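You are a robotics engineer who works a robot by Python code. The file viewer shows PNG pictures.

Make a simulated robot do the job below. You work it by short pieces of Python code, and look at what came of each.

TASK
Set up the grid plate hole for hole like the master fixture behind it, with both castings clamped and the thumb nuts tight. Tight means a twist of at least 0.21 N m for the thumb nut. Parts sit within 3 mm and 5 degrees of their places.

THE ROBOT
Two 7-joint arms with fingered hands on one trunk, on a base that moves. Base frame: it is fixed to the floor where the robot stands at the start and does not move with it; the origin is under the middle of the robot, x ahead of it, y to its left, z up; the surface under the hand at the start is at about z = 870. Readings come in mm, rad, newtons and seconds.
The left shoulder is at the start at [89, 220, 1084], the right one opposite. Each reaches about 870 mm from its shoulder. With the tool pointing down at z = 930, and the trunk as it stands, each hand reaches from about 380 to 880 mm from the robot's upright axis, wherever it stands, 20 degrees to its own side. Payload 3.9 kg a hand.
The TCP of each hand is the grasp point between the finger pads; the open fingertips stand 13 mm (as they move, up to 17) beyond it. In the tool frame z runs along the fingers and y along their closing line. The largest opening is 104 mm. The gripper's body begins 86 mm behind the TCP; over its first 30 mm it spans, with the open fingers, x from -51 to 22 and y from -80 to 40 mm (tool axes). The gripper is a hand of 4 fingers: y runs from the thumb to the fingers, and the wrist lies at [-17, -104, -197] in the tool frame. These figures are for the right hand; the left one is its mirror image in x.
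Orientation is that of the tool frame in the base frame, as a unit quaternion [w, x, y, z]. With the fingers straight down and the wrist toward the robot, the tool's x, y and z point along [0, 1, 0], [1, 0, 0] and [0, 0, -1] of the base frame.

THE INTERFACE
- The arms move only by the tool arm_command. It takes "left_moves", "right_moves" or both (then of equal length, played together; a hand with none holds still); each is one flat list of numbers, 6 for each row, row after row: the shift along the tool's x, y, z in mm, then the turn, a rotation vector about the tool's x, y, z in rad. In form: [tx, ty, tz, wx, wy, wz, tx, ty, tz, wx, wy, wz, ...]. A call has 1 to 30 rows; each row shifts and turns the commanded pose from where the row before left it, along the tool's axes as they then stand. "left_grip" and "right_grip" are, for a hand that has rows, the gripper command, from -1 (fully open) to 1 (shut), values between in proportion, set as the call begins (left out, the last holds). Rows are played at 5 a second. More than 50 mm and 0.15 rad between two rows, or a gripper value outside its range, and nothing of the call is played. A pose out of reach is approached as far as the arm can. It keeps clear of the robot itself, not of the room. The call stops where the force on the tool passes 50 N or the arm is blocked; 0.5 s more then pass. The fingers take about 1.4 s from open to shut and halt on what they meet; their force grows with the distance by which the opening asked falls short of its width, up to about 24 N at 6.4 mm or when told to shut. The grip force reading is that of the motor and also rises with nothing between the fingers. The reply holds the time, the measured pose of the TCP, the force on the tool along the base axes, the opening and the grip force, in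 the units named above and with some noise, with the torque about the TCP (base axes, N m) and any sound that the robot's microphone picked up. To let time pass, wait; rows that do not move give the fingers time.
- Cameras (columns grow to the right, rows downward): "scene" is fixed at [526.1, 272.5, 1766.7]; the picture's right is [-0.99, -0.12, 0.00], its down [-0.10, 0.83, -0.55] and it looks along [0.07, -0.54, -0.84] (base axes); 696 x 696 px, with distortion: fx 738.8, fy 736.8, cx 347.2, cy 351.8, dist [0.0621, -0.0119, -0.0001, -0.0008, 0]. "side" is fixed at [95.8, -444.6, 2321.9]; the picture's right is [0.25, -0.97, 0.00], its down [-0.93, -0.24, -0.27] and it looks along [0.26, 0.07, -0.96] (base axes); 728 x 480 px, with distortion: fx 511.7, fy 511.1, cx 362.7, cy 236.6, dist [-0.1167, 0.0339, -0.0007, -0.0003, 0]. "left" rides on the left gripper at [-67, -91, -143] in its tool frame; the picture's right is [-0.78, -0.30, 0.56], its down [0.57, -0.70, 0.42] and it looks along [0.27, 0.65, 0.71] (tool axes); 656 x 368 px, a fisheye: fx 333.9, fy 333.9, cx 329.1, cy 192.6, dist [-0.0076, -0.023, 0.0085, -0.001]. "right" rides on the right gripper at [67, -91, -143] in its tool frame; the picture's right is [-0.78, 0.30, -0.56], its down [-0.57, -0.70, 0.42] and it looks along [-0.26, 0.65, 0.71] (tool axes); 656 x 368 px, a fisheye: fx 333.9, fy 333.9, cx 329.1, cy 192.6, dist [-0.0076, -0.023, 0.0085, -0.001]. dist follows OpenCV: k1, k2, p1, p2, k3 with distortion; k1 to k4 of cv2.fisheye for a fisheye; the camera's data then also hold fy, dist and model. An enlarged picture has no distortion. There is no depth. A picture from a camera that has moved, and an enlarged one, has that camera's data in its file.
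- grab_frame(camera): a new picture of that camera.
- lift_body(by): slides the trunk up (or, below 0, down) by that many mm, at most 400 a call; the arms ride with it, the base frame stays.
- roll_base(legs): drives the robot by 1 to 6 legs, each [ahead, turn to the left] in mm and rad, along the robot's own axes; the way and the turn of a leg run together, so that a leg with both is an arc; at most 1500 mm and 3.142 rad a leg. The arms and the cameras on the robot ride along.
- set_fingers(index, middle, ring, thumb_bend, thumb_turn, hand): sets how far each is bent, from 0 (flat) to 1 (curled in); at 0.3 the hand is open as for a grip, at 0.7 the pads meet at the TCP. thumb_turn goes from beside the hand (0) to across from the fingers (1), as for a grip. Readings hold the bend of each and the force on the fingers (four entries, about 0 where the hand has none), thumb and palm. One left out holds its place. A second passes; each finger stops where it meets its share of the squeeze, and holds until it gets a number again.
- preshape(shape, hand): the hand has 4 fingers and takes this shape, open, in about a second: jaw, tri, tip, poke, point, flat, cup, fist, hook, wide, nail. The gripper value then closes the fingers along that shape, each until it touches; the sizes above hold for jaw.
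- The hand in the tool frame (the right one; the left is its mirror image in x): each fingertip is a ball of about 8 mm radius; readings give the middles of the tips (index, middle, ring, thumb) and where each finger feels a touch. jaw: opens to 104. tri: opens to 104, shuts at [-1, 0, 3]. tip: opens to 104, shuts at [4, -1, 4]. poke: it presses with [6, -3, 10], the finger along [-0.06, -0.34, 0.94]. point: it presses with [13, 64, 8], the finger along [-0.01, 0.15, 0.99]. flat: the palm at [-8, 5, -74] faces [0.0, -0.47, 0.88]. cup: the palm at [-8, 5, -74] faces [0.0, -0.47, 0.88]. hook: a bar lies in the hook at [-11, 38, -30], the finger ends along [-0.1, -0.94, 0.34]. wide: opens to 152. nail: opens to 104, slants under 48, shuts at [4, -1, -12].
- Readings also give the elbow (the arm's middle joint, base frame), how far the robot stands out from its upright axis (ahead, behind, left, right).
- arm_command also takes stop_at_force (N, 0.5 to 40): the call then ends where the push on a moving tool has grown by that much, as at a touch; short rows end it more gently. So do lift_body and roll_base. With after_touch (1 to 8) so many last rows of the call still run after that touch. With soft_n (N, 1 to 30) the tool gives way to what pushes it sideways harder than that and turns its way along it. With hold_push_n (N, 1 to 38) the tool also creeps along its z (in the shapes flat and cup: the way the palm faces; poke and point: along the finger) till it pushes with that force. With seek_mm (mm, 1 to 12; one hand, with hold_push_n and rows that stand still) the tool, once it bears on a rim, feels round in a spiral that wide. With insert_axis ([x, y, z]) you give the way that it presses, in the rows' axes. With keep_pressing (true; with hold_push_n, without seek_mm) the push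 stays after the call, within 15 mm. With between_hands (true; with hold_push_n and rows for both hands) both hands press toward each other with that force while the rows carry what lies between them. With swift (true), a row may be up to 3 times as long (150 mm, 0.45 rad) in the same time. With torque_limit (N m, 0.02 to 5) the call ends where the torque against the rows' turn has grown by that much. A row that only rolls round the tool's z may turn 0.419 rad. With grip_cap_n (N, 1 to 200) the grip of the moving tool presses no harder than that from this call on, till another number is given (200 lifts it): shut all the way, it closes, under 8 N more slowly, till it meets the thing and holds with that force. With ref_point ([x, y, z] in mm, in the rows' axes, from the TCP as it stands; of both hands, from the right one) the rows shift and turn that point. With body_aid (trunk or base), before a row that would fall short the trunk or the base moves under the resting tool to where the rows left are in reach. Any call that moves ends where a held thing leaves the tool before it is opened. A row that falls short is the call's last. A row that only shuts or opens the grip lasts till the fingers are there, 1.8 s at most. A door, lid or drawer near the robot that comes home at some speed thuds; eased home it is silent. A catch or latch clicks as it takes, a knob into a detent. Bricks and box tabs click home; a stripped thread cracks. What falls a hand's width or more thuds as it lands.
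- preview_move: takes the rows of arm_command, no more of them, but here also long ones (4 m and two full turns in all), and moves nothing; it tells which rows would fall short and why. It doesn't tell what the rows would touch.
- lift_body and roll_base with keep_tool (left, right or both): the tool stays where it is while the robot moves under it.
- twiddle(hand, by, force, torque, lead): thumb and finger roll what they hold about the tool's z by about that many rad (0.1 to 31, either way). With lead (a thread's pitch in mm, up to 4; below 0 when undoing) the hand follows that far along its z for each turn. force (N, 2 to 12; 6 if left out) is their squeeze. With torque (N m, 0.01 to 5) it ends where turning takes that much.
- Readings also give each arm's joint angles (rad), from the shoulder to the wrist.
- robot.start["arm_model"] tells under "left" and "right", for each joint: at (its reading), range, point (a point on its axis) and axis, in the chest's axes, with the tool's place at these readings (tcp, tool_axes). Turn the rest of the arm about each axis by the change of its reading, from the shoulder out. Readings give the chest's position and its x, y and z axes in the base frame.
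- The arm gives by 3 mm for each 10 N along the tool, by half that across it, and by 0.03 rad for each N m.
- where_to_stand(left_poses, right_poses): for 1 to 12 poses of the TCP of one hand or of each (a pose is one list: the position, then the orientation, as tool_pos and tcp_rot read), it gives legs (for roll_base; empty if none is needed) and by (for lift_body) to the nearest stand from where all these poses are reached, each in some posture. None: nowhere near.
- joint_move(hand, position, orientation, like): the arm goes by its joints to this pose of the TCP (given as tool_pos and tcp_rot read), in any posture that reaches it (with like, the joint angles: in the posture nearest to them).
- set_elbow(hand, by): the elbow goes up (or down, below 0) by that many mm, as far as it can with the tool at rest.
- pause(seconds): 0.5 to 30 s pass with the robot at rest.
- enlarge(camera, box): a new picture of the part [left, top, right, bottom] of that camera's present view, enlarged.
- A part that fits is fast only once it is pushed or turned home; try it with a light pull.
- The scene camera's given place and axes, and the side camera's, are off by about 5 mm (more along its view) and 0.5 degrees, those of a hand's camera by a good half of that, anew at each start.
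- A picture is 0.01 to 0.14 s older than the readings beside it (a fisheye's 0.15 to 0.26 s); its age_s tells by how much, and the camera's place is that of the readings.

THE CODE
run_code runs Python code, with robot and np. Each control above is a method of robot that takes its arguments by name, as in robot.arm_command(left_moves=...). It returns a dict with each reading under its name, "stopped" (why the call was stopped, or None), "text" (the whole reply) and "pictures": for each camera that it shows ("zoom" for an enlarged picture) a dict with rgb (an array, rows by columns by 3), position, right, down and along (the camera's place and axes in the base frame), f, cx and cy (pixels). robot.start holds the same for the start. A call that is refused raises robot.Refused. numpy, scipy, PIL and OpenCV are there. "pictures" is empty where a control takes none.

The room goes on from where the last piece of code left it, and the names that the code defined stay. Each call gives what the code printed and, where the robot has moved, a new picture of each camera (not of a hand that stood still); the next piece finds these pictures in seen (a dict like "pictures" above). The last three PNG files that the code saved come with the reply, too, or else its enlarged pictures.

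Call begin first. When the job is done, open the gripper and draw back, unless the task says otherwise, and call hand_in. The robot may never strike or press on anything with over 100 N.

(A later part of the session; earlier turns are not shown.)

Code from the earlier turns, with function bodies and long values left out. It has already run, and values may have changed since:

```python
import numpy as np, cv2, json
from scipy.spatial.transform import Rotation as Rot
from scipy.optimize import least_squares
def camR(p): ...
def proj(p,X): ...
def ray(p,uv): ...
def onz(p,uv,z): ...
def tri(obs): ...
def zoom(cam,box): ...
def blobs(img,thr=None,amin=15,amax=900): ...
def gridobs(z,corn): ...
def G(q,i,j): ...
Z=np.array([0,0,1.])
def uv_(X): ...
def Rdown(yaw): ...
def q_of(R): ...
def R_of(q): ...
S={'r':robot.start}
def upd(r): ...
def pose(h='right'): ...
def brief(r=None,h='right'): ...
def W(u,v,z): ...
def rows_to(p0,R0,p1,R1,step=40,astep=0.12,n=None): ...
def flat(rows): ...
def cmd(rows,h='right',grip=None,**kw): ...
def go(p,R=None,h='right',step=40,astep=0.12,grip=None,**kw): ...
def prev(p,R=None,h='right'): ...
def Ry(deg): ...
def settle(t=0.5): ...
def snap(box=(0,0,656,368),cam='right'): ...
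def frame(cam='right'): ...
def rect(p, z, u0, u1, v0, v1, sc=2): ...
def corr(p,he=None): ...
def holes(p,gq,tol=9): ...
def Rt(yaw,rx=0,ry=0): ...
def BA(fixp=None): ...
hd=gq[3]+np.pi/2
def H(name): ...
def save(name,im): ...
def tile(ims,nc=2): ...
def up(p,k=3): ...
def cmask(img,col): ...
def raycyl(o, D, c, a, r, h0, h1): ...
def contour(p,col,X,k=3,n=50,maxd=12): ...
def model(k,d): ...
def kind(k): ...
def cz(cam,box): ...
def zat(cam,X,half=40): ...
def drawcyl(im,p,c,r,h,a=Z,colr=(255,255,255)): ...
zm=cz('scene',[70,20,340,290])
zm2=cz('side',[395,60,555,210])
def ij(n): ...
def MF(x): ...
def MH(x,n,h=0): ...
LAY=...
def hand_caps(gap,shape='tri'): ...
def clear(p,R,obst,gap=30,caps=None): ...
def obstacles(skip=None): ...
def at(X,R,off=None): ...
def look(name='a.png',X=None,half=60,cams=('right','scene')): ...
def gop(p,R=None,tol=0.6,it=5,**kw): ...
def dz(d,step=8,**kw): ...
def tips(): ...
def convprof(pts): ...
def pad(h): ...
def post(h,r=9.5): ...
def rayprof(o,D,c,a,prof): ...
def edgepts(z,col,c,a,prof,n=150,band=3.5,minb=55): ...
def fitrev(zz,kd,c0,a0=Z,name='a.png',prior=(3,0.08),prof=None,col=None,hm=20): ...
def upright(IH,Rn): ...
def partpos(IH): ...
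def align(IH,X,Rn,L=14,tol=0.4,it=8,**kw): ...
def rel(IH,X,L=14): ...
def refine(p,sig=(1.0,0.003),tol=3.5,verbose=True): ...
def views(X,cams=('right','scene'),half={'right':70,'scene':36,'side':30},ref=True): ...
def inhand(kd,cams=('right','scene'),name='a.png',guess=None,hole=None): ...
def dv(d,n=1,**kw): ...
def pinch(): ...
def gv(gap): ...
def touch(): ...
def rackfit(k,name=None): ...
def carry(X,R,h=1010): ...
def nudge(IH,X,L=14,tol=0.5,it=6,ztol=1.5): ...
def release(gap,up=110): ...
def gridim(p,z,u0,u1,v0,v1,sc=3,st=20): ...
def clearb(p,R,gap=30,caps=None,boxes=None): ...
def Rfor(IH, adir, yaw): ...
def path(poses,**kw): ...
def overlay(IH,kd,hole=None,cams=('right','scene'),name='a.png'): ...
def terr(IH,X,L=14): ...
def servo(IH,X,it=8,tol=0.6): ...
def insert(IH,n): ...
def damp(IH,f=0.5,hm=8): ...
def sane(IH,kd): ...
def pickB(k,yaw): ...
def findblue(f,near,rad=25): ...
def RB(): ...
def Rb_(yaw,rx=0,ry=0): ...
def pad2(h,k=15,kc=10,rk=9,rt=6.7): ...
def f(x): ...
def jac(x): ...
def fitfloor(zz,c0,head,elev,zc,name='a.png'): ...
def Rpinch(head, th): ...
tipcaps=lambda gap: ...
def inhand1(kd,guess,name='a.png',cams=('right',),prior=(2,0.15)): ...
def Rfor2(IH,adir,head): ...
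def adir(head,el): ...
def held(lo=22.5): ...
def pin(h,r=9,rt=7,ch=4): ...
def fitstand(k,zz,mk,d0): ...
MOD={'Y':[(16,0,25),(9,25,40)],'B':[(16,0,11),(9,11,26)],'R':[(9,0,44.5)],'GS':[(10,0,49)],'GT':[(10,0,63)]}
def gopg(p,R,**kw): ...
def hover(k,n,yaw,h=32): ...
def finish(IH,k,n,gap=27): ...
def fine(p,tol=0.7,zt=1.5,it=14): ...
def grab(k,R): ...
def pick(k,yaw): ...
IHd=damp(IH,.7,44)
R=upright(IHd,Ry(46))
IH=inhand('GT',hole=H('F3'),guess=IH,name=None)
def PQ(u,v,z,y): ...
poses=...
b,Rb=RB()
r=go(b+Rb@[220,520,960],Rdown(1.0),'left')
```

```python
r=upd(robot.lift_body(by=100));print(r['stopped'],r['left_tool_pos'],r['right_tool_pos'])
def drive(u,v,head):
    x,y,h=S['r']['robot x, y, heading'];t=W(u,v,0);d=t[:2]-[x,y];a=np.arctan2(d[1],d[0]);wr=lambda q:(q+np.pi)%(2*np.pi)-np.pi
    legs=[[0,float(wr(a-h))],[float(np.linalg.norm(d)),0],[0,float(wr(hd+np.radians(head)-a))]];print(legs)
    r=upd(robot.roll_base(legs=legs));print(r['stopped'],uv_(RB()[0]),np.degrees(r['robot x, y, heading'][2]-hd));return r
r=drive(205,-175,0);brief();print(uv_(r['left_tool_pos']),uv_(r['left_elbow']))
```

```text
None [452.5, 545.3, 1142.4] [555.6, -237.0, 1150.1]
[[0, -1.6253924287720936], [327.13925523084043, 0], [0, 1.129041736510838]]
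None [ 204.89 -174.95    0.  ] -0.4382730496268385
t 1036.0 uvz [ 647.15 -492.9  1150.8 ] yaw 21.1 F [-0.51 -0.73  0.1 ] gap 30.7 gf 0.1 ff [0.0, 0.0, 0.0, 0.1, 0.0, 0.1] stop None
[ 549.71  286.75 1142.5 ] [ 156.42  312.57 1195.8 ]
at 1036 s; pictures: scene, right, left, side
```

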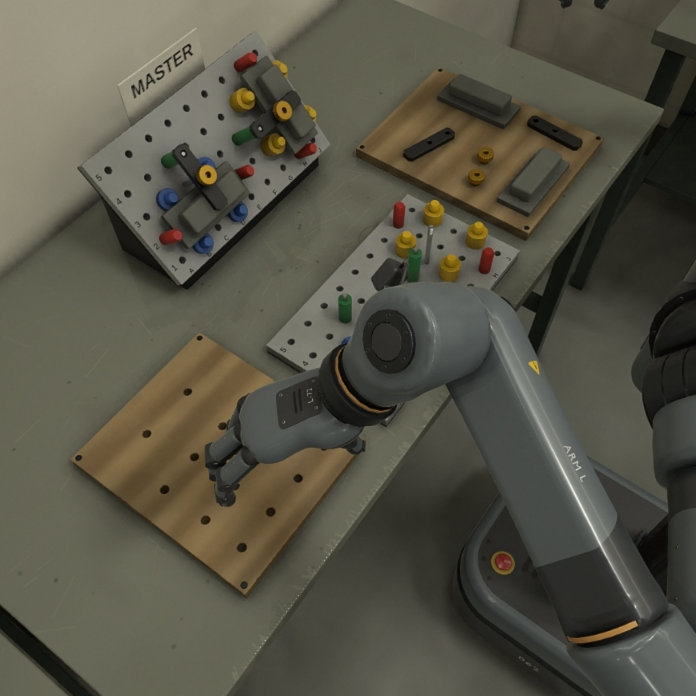

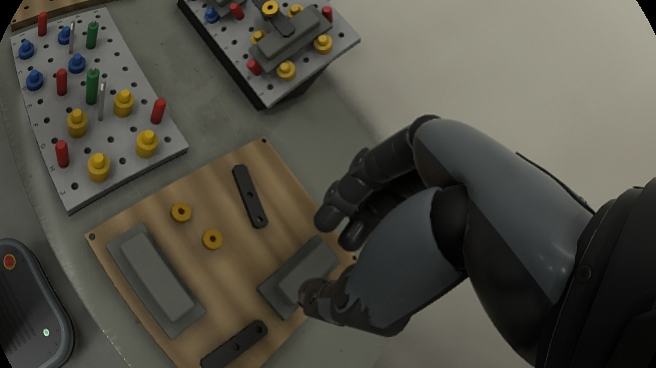

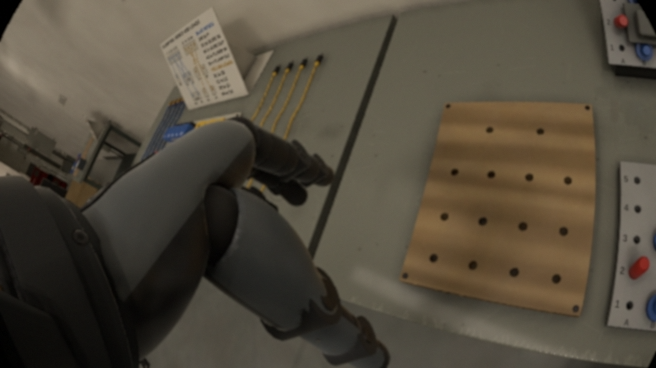

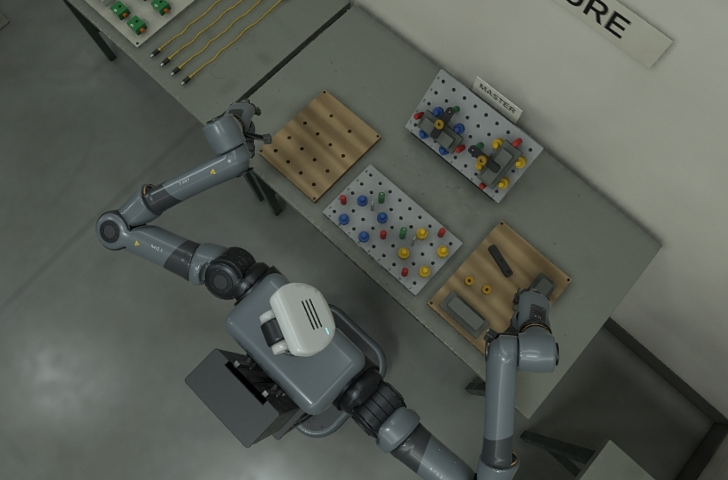

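```python
t=prev(W(400,600,1080),Ry(60),'left');print(t.split('\n')[0])
if 'every row' in t:
    r=go(W(400,600,1080),Ry(60),'left');print(r['stopped'],uv_(r['left_tool_pos']),uv_(r['left_elbow']))
upd(robot.preshape(shape='jaw',hand='right'))
BD=[]
for (u,v,z,y) in [(700,-500,1020,10),(800,-520,1020,10),(800,-620,1020,20),(680,-620,1020,10),(800,-500,1020,85)]:
    R=Ry(y);t=prev(W(u,v,z),R)
    if 'every row' not in t: print(t.split('\n')[0]);continue
    r=go(W(u,v,z),R);settle(1);print(S['r']['right_joint angles'])
    BD.append(corr(frame()))
save('a.png',tile([f['rgb'] for f in BD]))
```

```text
every row is in reach
None [ 401.64  601.02 1077.9 ] [ 131.34  285.68 1102.3 ]
[-0.197, 1.63, 0.223, 2.332, 1.269, -1.005, 0.644]
[0.499, 1.438, -0.41, 1.997, 1.236, -1.086, 0.501]
[0.435, 1.485, -0.288, 1.714, 1.578, -1.059, -0.066]
[0.234, 2.375, -0.543, 2.166, 2.244, -0.37, -0.07]
[0.899, 1.164, -0.52, 1.405, 1.934, -1.585, -1.079]
at 1053 s; pictures: scene, right, left, side, a.png
```

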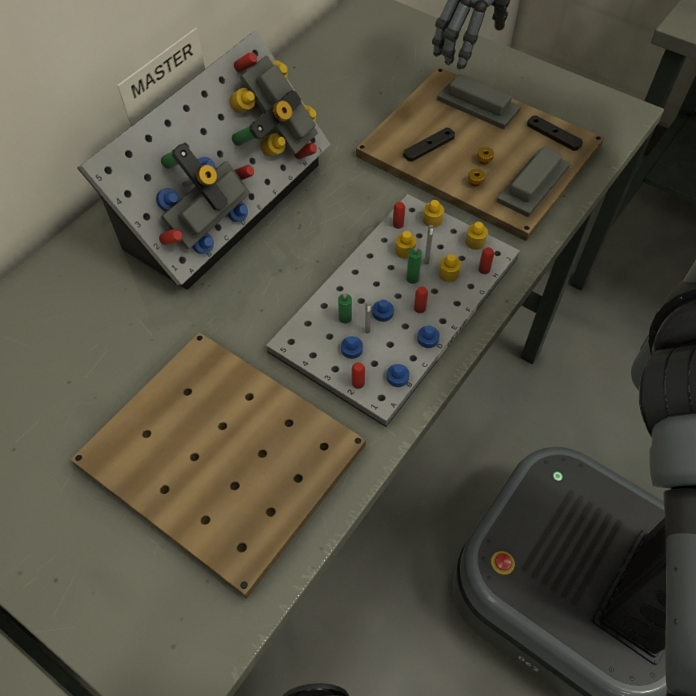

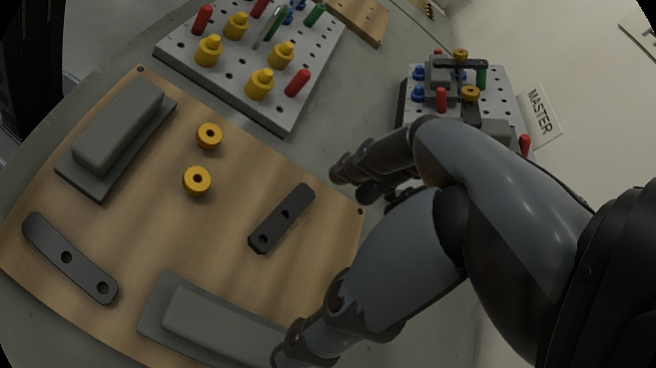

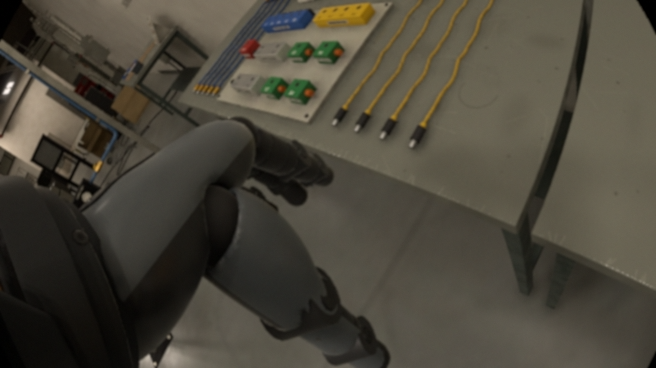

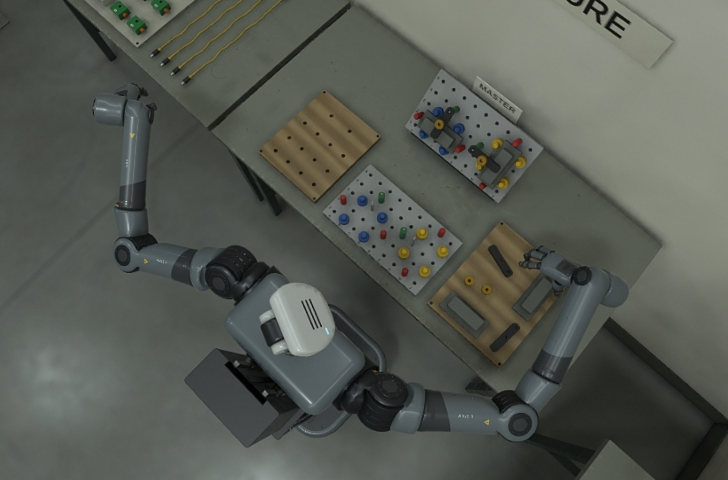

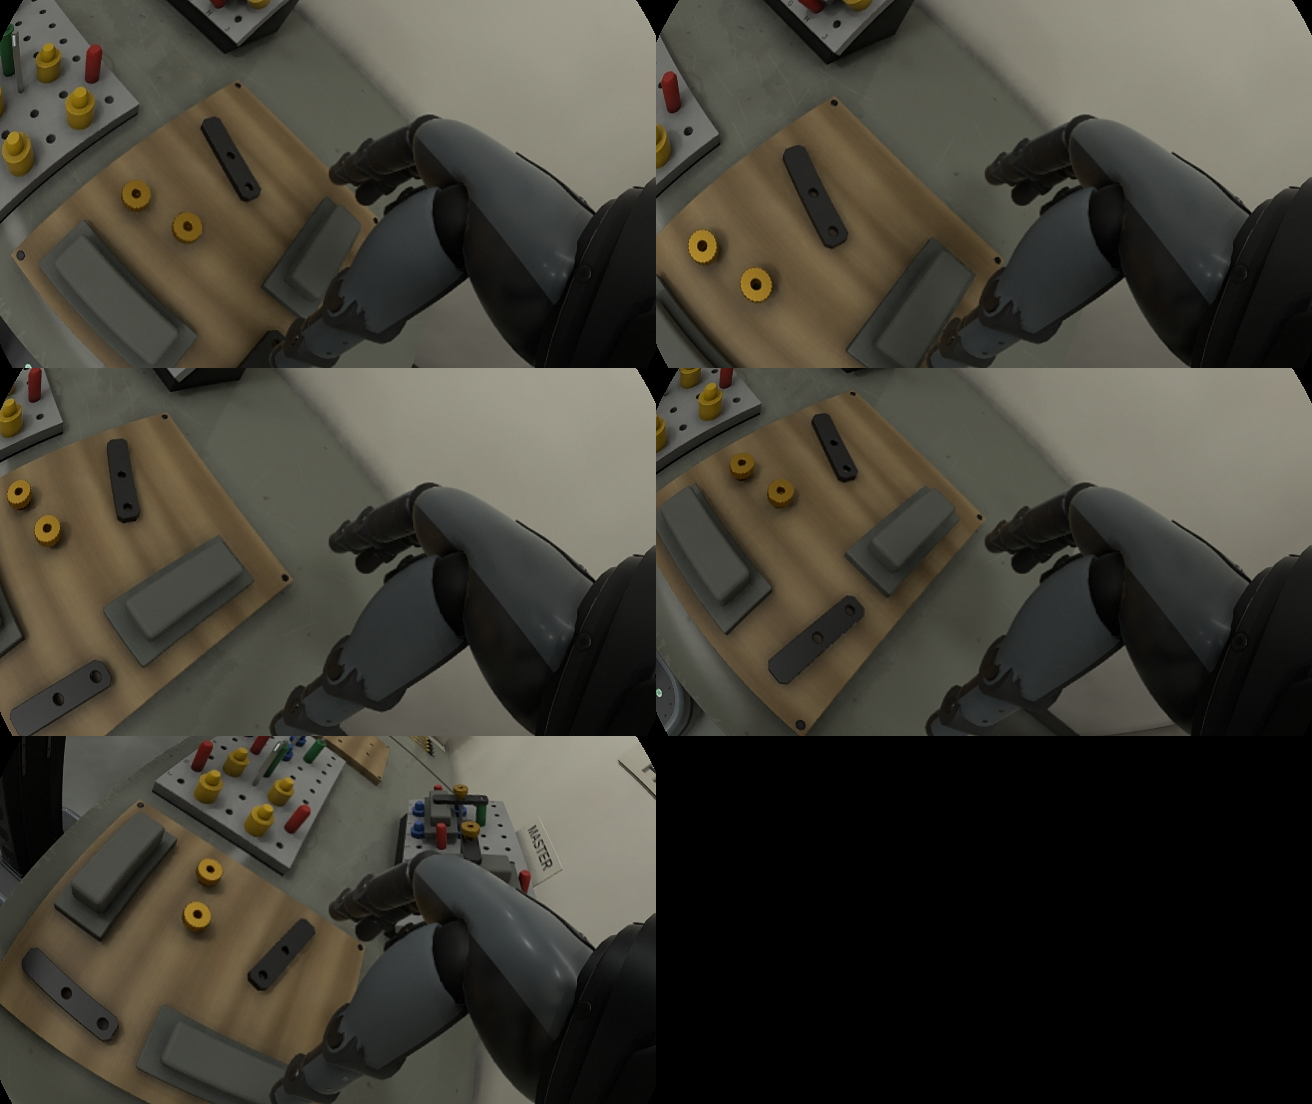

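```python
_cm0=cmask
def cmask(img,col):
    f=img.astype(np.float32)+1;r,g,b=f[...,0],f[...,1],f[...,2];s_=r+g+b
    if col=='grey': return ((r-b)/s_<0.11)
    if col=='brass': return ((r-b)/s_>0.40)
    return _cm0(img,col)
def rbox(o,D,c,R,half,zc,rr):
    # rounded box, centre c+zc*ez
    ol=R.T@(o-c)-[0,0,zc];Dl=D@R;t0=-(Dl@ol);L=np.linalg.norm(half)+5;lo=t0-L;hi=t0+L
    def sd(t):
        q=np.abs(ol+Dl*t[:,None])-(np.array(half)-rr);return np.linalg.norm(np.maximum(q,0),axis=1)+np.minimum(q.max(1),0)-rr
    for k in range(36):
        m1=lo+(hi-lo)*0.382;m2=lo+(hi-lo)*0.618;b=sd(m1)<sd(m2);hi=np.where(b,m2,hi);lo=np.where(b,lo,m1)
    return sd((lo+hi)/2)
CD=np.array([70,30,12,55,18,38.])
def castd(o,D,c,R,d=None):
    d=CD if d is None else d
    return np.minimum(rbox(o,D,c,R,[d[0],d[1],d[2]/2],d[2]/2,1.5),rbox(o,D,c,R,[d[3],d[4],d[5]/2],d[5]/2,4))
def Rz(a): return Rot.from_euler('z',hd+np.radians(a)).as_matrix()
def maskedges(z,col,distf,band,n=200,woodout=True):
    k=3 if z.get('model') else 1;img=up(z,3) if k==3 else cv2.GaussianBlur(z['rgb'],(0,0),1.0)
    m=cmask(img,col).astype(np.uint8);m=cv2.morphologyEx(m,cv2.MORPH_OPEN,np.ones((5,5),np.uint8))
    cs,_=cv2.findContours(m,cv2.RETR_LIST,cv2.CHAIN_APPROX_NONE);q=np.concatenate([x[:,0] for x in cs if len(x)>60])[::2].astype(float)
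    h,w=m.shape;q=q[(q.min(1)>4)&(q[:,0]<w-5)&(q[:,1]<h-5)];q=(q+.5)/k-.5
    q=q[np.abs(distf(z['position'],ray(z,q)))<band]
    return q[np.linspace(0,len(q)-1,min(n,len(q))).astype(int)] if len(q) else q
def numjac(f,steps):
    def jac(x): f0=f(x);return np.stack([(f(x+e)-f0)/np.abs(e).sum() for e in np.diag(steps)],1)
    return jac
zb=cz('scene',[350,30,610,290])
ZS=BD+[zb]
CAST={'N':np.array([625,-424,90.]),'F':np.array([799,-543,0.])}
for nm in CAST:
    x=np.r_[CAST[nm],CD]
    for band in(5,2):
        cf=lambda x:(W(x[0],x[1],869.8),Rz(x[2]),x[3:])
        E=[maskedges(z,'grey',lambda o,D:castd(o,D,*cf(x)),band,120) for z in ZS];OD=[(z['position'],ray(z,e)) for z,e in zip(ZS,E) if len(e)>10]
        f=lambda x:np.concatenate([castd(o,D,*cf(x)) for o,D in OD]+[(x[3:]-CD)*.3])
        s=least_squares(f,x,jac=numjac(f,[.05]*9),loss='cauchy',f_scale=.5,max_nfev=15);x=s.x
    print(nm,x,'med %.2f'%np.median(np.abs(s.fun)));CAST[nm]=x[:3]
def drawbox(im,z,c,R,a,b,h,colr=(255,255,255)):
    P=np.array([[a,b,h],[-a,b,h],[-a,-b,h],[a,-b,h],[a,b,h]]);P=np.concatenate([np.linspace(P[i],P[i+1],12) for i in range(4)])
    cv2.polylines(im,[(proj(z,c+P@R.T)*16).astype(np.int32)],True,colr,1,cv2.LINE_AA,4)
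def drawcast(im,z,c,R):
    for a,b,h in((CD[0],CD[1],0),(CD[0],CD[1],CD[2]),(CD[3],CD[4],CD[5])):drawbox(im,z,c,R,a,b,h)
ims=[]
for z in(zb,zat('right',W(640,-440,880),110)):
    im=np.clip(z['rgb']*1.3,0,255).astype(np.uint8)
    for nm,x in CAST.items():drawcast(im,z,W(x[0],x[1],869.8),Rz(x[2]))
    ims.append(im)
save('a.png',tile(ims))
```

```text
N [ 620.91 -422.68   89.83   69.11   29.57   14.     55.96   18.8    34.28] med 0.38
F [ 797.74 -541.05    0.33   69.48   28.54   12.78   55.6    18.55   34.67] med 0.49
at 1053 s; pictures: a.png
```

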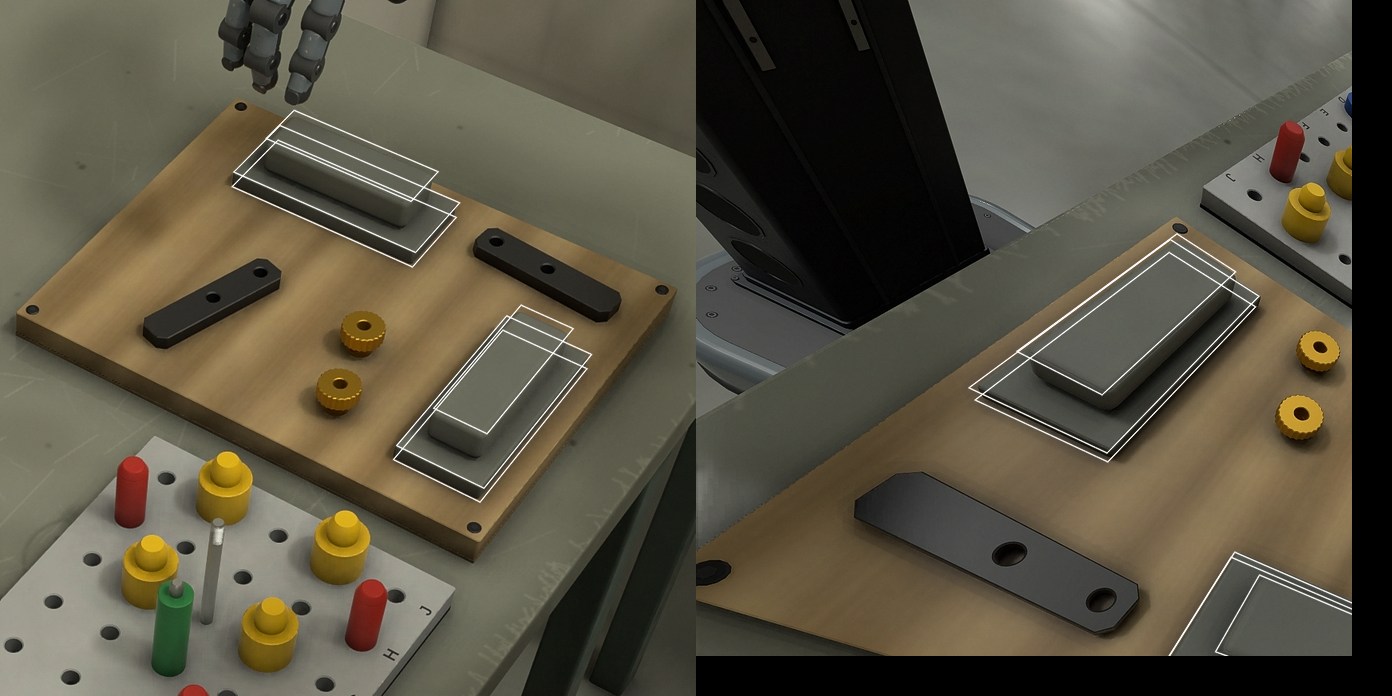

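```python
def darkspot(z,X,rad=7,sc=6):
    c=uv_(X);u0,u1,v0,v1=c[0]-rad-4,c[0]+rad+4,c[1]-rad-4,c[1]+rad+4
    q=proj(z,X)[0];h,w=z['rgb'].shape[:2]
    if not(8<q[0]<w-8 and 8<q[1]<h-8):return None
    im=rect(z,c[2],u0,u1,v0,v1,sc).astype(np.float32);sat=(im[...,0]-im[...,2])/(im.sum(2)+1);m=(sat<0.12).astype(np.uint8)
    n,l,st,ce=cv2.connectedComponentsWithStats(m);best=None
    for i in range(1,n):
        a=st[i,4]/sc**2;d=np.linalg.norm(ce[i]-np.array(m.shape[::-1])/2)/sc
        if 30<a<110 and d<rad and abs(st[i,2]/st[i,3]-1)<.35: best=ce[i]
    if best is None:return None
    return proj(z,W(u1-(best[1]+.5)/sc,v1-(best[0]+.5)/sc,c[2]))[0]
zsd=cz('side',[425,215,580,370])
for nm,X in {'FL':W(584,-332,870.5),'FR':W(584,-587,870.5),'BL':W(908,-332,870.5),'BR':W(908,-587,870.5)}.items():
    ob=[(z,darkspot(z,X)) for z in BD];ob=[o for o in ob if o[1] is not None]
    print(nm,'hand',[uv_(onz(z,q,870.5)[0])[:2] for z,q in ob], uv_(tri(ob)[0]) if len(ob)>1 else None)
    ob=[(z,darkspot(z,X)) for z in (zb,zsd)];ob=[o for o in ob if o[1] is not None]
    print('   fixed',[uv_(onz(z,q,870.5)[0])[:2] for z,q in ob], uv_(tri(ob)[0]) if len(ob)>1 else None)
go(W(690,-300,1030),Ry(15));settle(1);x=refine(corr(frame()),sig=(3,.005),tol=6)
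```

```text
FL hand [array([ 583.18, -331.8 ])] None
   fixed [array([ 583.84, -331.57]), array([ 583.82, -331.89])] [ 583.91 -331.88  870.15]
FR hand [array([ 582.99, -585.63])] None
   fixed [array([ 583.77, -585.56]), array([ 583.76, -585.95])] [ 583.85 -586.01  870.12]
BL hand [] None
   fixed [array([ 907.49, -331.54]), array([ 907.15, -332.4 ])] [ 907.79 -332.34  869.59]
BR hand [] None
   fixed [] None
refine 26 mean err [-0.67  0.16] dx [ 0.91  0.5  -0.54] [-1.09 -0.8  -1.17] res 0.34
at 1057 s; pictures: scene, right, side, 1557_zoom.png
```

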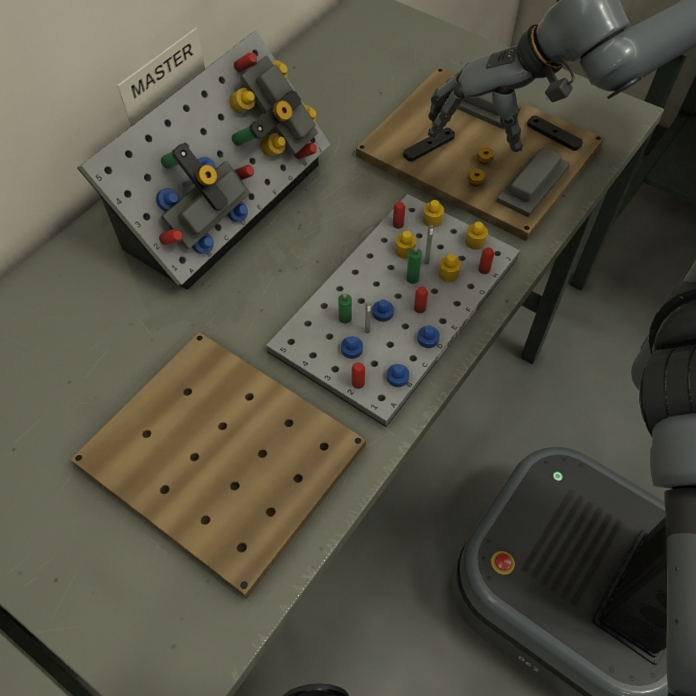

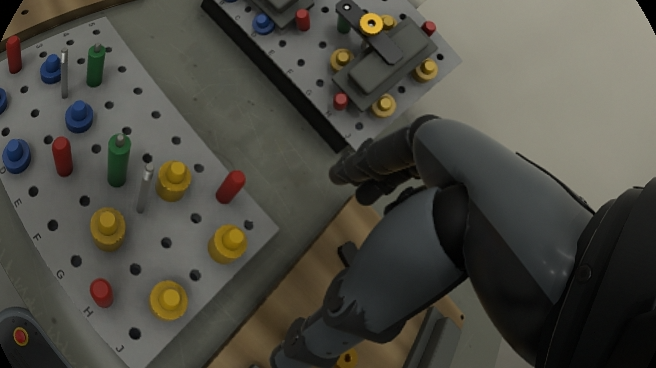

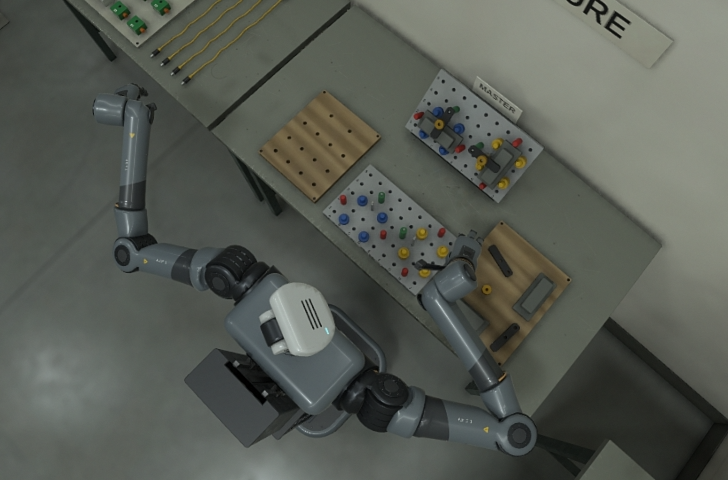

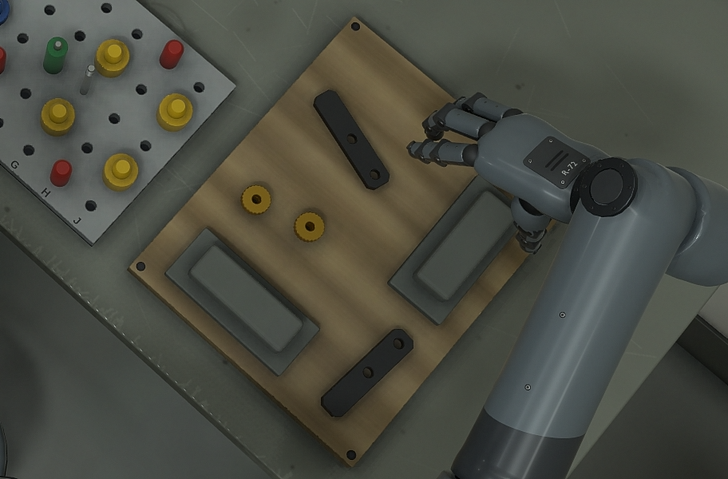

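```python
import inspect
print(brief())
```

```text
t 1057.1 uvz [ 685.81 -301.06 1029.1 ] yaw 15.1 F [ 0.2   0.68 -0.5 ] gap 103.8 gf 0.2 ff [0.1, 0.0, 0.0, 0.1, 0.0, 0.0] stop None
None
at 1057 s; pictures: none, as the robot has not moved
```

```python
zs=zat('scene',W(720,-460,880),130); zd=zat('side',W(720,-460,880),80)
save('a.png',zs['rgb']); save('b.png',zd['rgb'])
zp=zat('scene',W(675,-100,880),130); save('c.png',zp['rgb'])
print(zs['rgb'].shape, zd['rgb'].shape, uv_(zs['position']), uv_(zd['position']))
```

```text
(696, 696, 3) (479, 728, 3) [ 334.8   489.38 1768.47] [ 298.39 -342.32 2320.26]
at 1057 s; pictures: a.png, b.png, c.png
```

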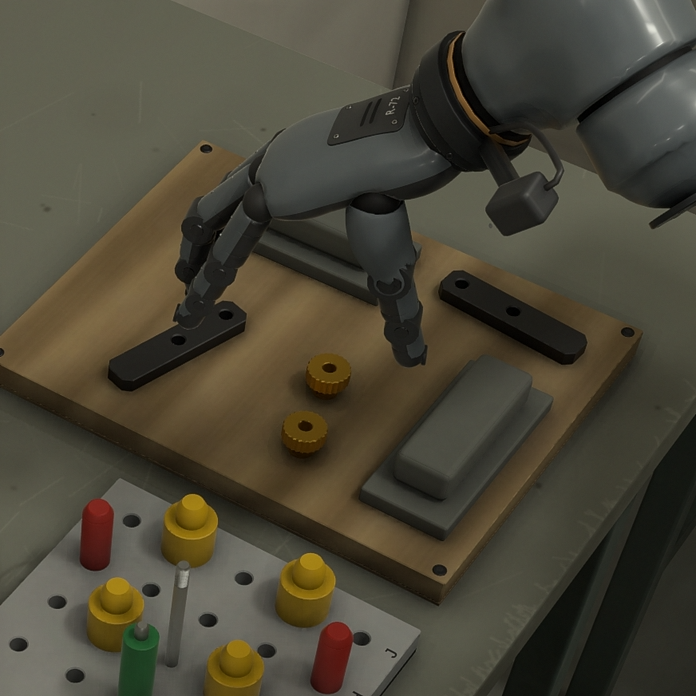

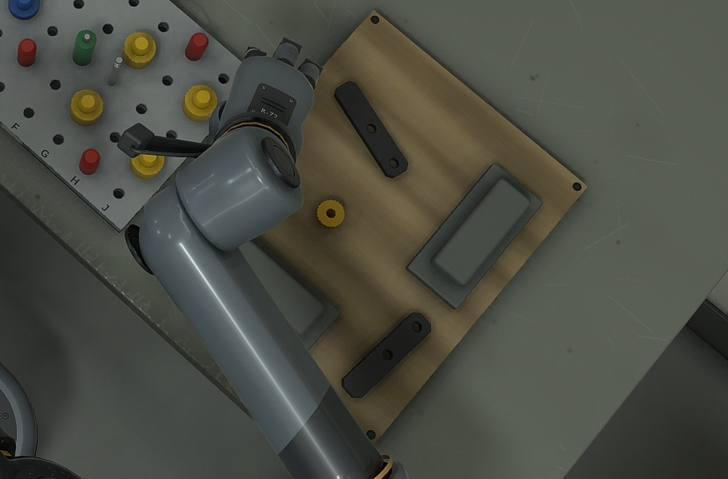

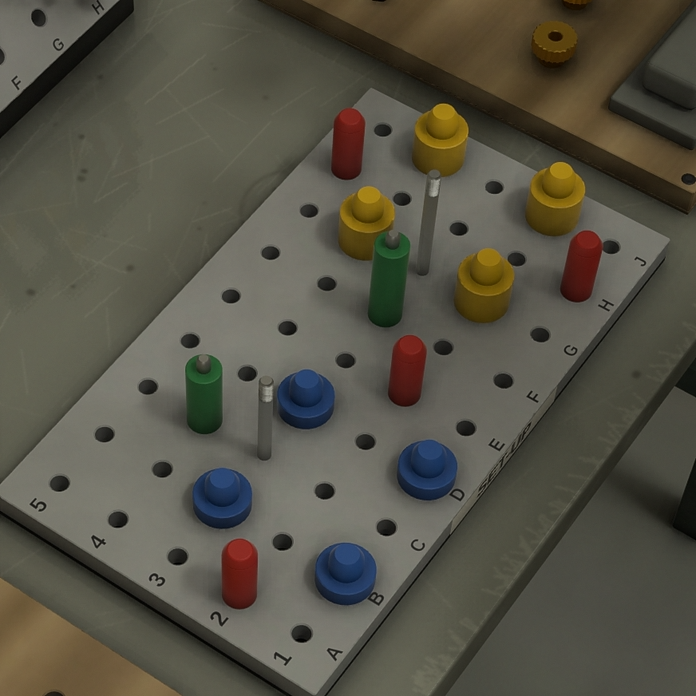

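```python
save('a.png',zm['rgb']); 
ims=[gridim(z,869.8+12,560,690,-510,-335,4,10) for z in (zb,zs,zsd)]
save('b.png',tile(ims[:2],2)); 
ims=[gridim(z,869.8+12,710,890,-600,-480,4,10) for z in (zb,zd,zsd)]
save('c.png',tile(ims,3))
print(zm['rgb'].shape,zm2['rgb'].shape)
```

```text
(696, 696, 3) (479, 728, 3)
at 1057 s; pictures: a.png, b.png, c.png
```

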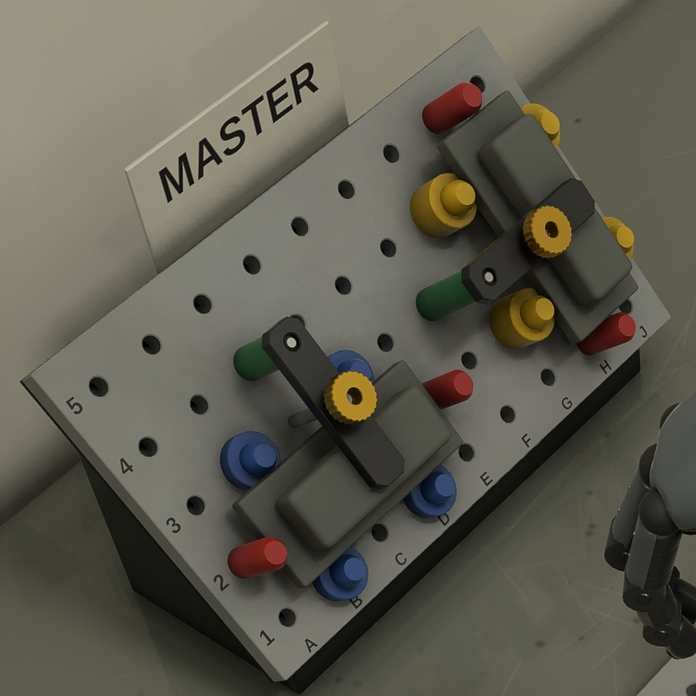

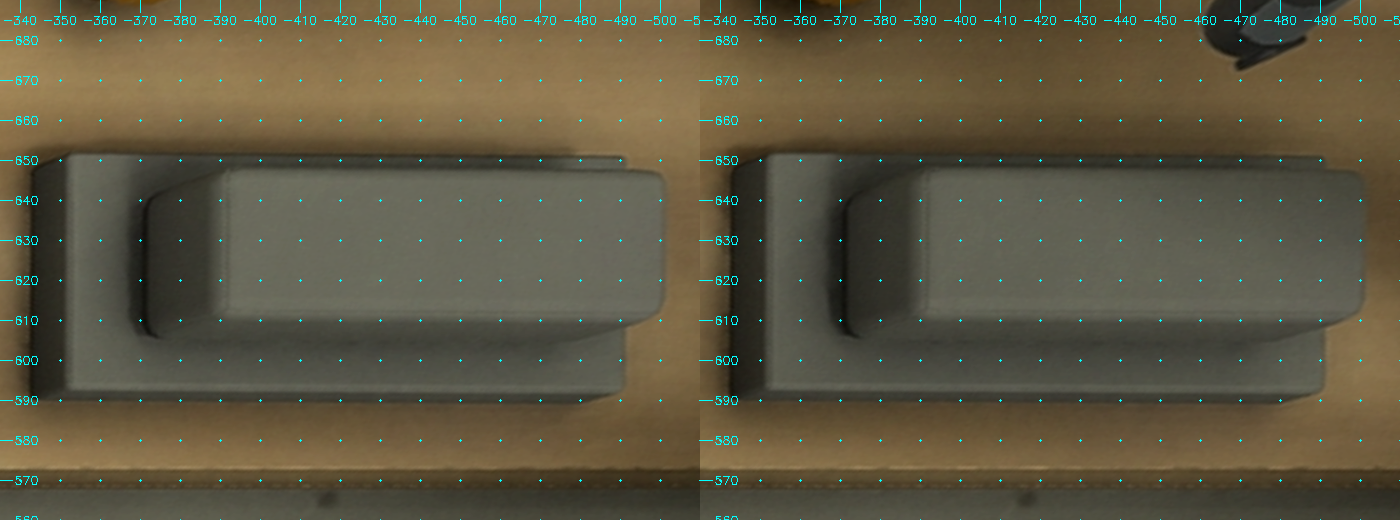

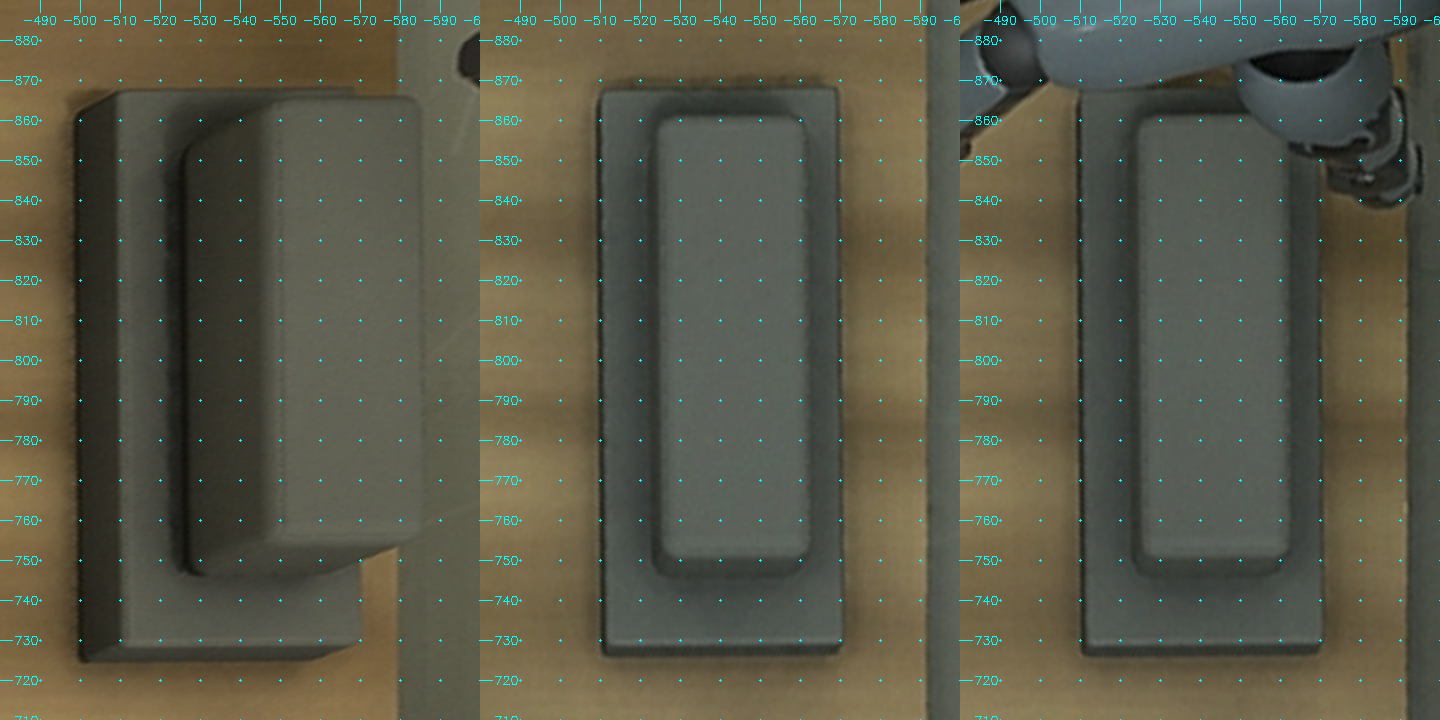

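```python
CN=W(622,-421.7,869.8); CF=W(798,-540.2,869.8)
print(prev(W(622,-412.7,970),Ry(0))[:300])
r=cmd([[0]*6],grip=gv(62),grip_cap_n=200)
r=gop(W(622,-412.7,970),Ry(0)); brief(); tips()
print({k:v for k,v in S['r'].items() if 'finger' in k or 'bend' in k})
r=upd(robot.set_fingers(middle=0,hand='right')); print(r['text'])
```

```text
right hand would fall short: row 3 (row 3: the arm would meet the robot's body; short by 22.0 mm and 0.035 rad; another posture of the arm reaches the last pose; with body_aid the robot looks for a place from which the rows are in reach)
right fingertips at the last pose, as now bent (base frame): [
t 1064.0 uvz [ 634.11 -395.9   977.  ] yaw 2.1 F [0.08 0.27 0.1 ] gap 61.6 gf 0.2 ff [0.1, 0.0, 0.0, 0.0, 0.1, 0.0] stop None
[[10.7, 37.7, 4.4], [-11.5, 38.2, 4.1], [-32.7, 37.9, 0.3], [-0.5, -38.8, 2.7]]
{'left_finger_gap': 103.7, 'left_bend': [0.3, 0.3, 0.3, 0.3, 0.98], 'left_finger forces': [0.0, 0.0, 0.1, 0.0, 0.0, 0.0], 'left_fingertips': [[-11.8, 59.3, 3.8], [10.8, 60.0, 4.1], [34.6, 59.8, 0.8], [-0.1, -60.8, 0.8]], 'right_finger_gap': 61.6, 'right_bend': [0.46, 0.47, 0.46, 0.46, 0.99], 'right_finger forces': [0.1, 0.0, 0.0, 0.0, 0.1, 0.0], 'right_fingertips': [[10.7, 37.7, 4.4], [-11.5, 38.2, 4.1], [-32.7, 37.9, 0.3], [-0.5, -38.8, 2.7]]}
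clock: 1065.3
left_tool_pos: [639.1, 335.1, 1077.9]
left_tcp_rot: [0.0, 0.49, 0.872, 0.001]
left_wrist_force: [-0.5, 0.0, -0.6]
left_mean force: [-0.24, -0.06, 0.0]
left_moment: [0.03, 0.01, -0.01]
left_finger_gap: 103.7
left_grip_force: 0.0
left_shape: jaw
left_bend: [0.3, 0.3, 0.3, 0.3, 0.98]
left_finger forces: [0.1, 0.0, 0.0, 0.0, 0.1, 0.0]
left_fingertips: [[-11.8, 59.3, 3.8], [10.8, 60.0, 4.1], [34.6, 59.8, 0.8], [-0.1, -60.8, 0.8]]
left_joint angles: [-0.785, 0.993, 1.255, 1.765, 1.004, -1.478, 0.424]
left_elbow: [250.8, 186.4, 1106.2]
right_tool_pos: [367.1, -651.2, 977.0]
right_tcp_rot: [-0.002, 0.85, 0.526, 0.0]
right_wrist_force: [0.1, -0.3, 0.0]
right_mean force: [0.03, -0.02, 0.16]
right_moment: [-0.03, -0.01, 0.0]
right_finger_gap: 63.7
right_grip_force: 0.1
right_shape: fingers
right_bend: [0.46, 0.17, 0.46, 0.45, 0.99]
right_finger forces: [0.0, 0.0, 0.0, 0.0, 0.0, 0.1]
right_fingertips: [[10.7, 37.7, 4.4], [-11.3, 82.5, -5.5], [-32.7, 37.9, 0.3], [0.3, -39.3, 3.3]]
right_joint angles: [0.072, -0.148, -0.154, 2.51, -0.204, -1.943, -0.045]
right_elbow: [119.0, -469.3, 901.3]
trunk travel left (down, up): [-636.0, 304.0]
robot x, y, heading: [96.1, -251.7, -0.509]
stands out: [522.0, 238.0, 863.0, 286.0]
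chest position: [96.7, -255.7, 1182.1]
chest axes: [[0.8733, -0.4872, 0.0], [0.4872, 0.8733, -0.0002], [0.0001, 0.0001, 1.0]]
at 1065 s; pictures: scene, right, side
```

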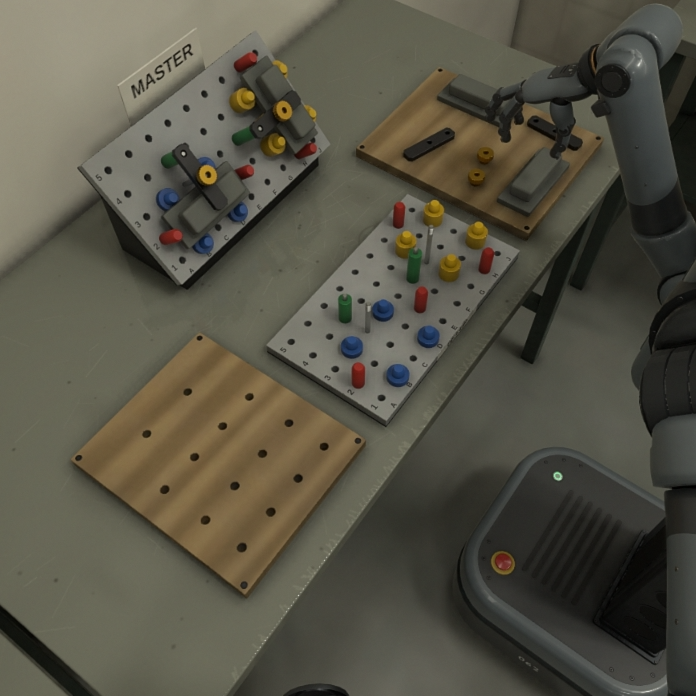

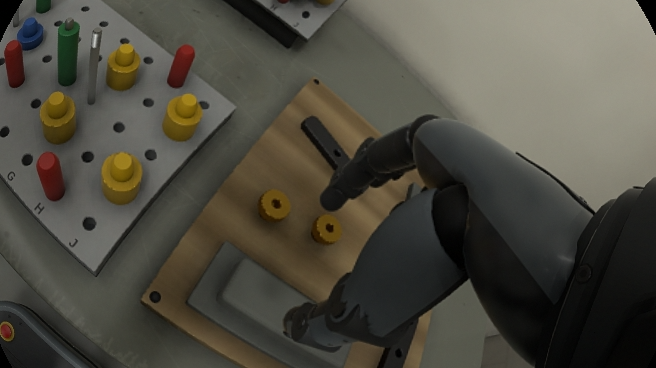

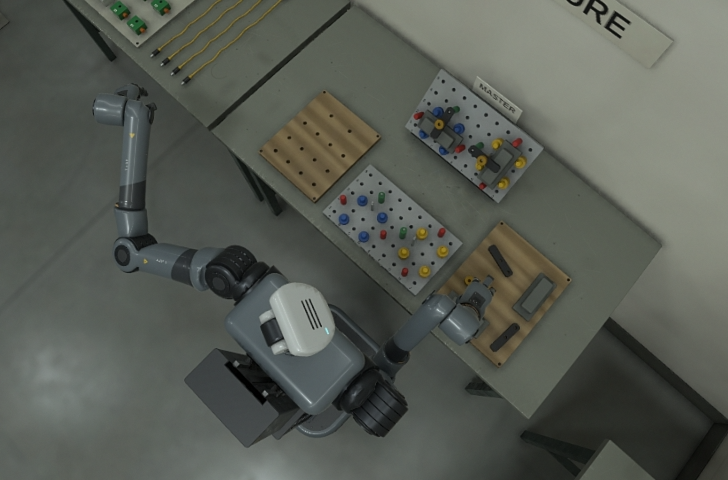

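```python
r=dz(40,20); print(S['r']['right_bend'],S['r']['right_fingertips'])
print(RB())
```

```text
[0.46, 0.07, 0.46, 0.48, 0.99] [[10.7, 37.7, 4.4], [-10.9, 97.2, -11.7], [-32.7, 37.9, 0.3], [0.3, -39.3, 3.3]]
(array([  96.1, -251.7,    0. ]), array([[ 0.87,  0.49,  0.  ],
       [-0.49,  0.87, -0.  ],
       [-0.  ,  0.  ,  1.  ]]))
at 1066 s; pictures: scene, side
```

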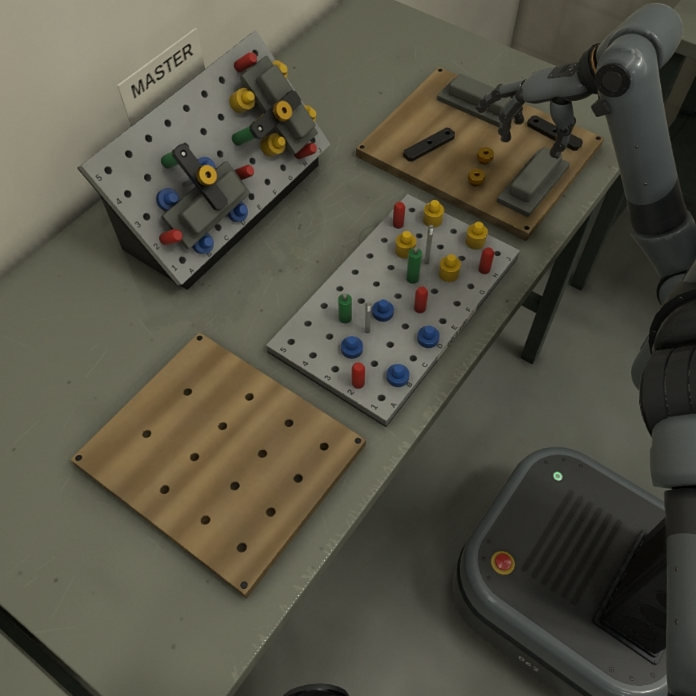

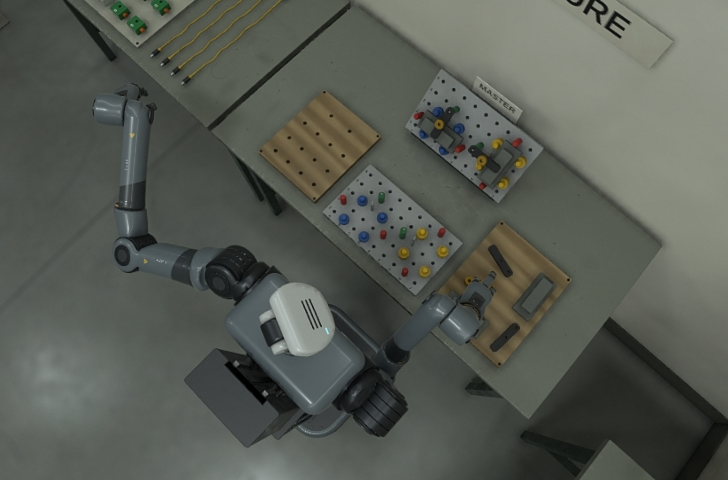

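```python
r=upd(robot.roll_base(legs=[[-100,0]])); brief(); print(uv_(RB()[0]), r['right_bend'], r['right_fingertips'], r['right_elbow'])
def prevs(poses):
    p0,R0=pose();rows=[]
    for p,R in poses: rows+=rows_to(p0,R0,p,R,60,0.2);p0,R0=p,R
    t=robot.preview_move(right_moves=flat(rows))['text'];print(len(rows),t.split('\n')[0][:400]);return 'every row' in t
prevs([(W(622,-412.7,977),Ry(0)),(W(622,-412.7,898),Ry(0)),(W(622,-412.7,1010),Ry(0)),(W(636,-10,1010),Ry(0)),(W(636,-10,905),Ry(0))])
```

```text
t 1067.7 uvz [ 533.77 -394.47  976.6 ] yaw 2.2 F [ 0.35 -1.06  0.1 ] gap 63.4 gf 0.0 ff [0.0, 0.0, 0.1, 0.1, 0.0, 0.1] stop None
[ 104.38 -176.12    0.  ] [0.46, 0.0, 0.46, 0.59, 0.99] [[10.7, 37.7, 4.4], [-11.2, 106.7, -18.7], [-32.7, 37.9, 0.3], [0.3, -39.3, 3.3]] [28.1, -419.8, 900.9]
15 every row is in reach
at 1068 s; pictures: scene, right, left, side
```

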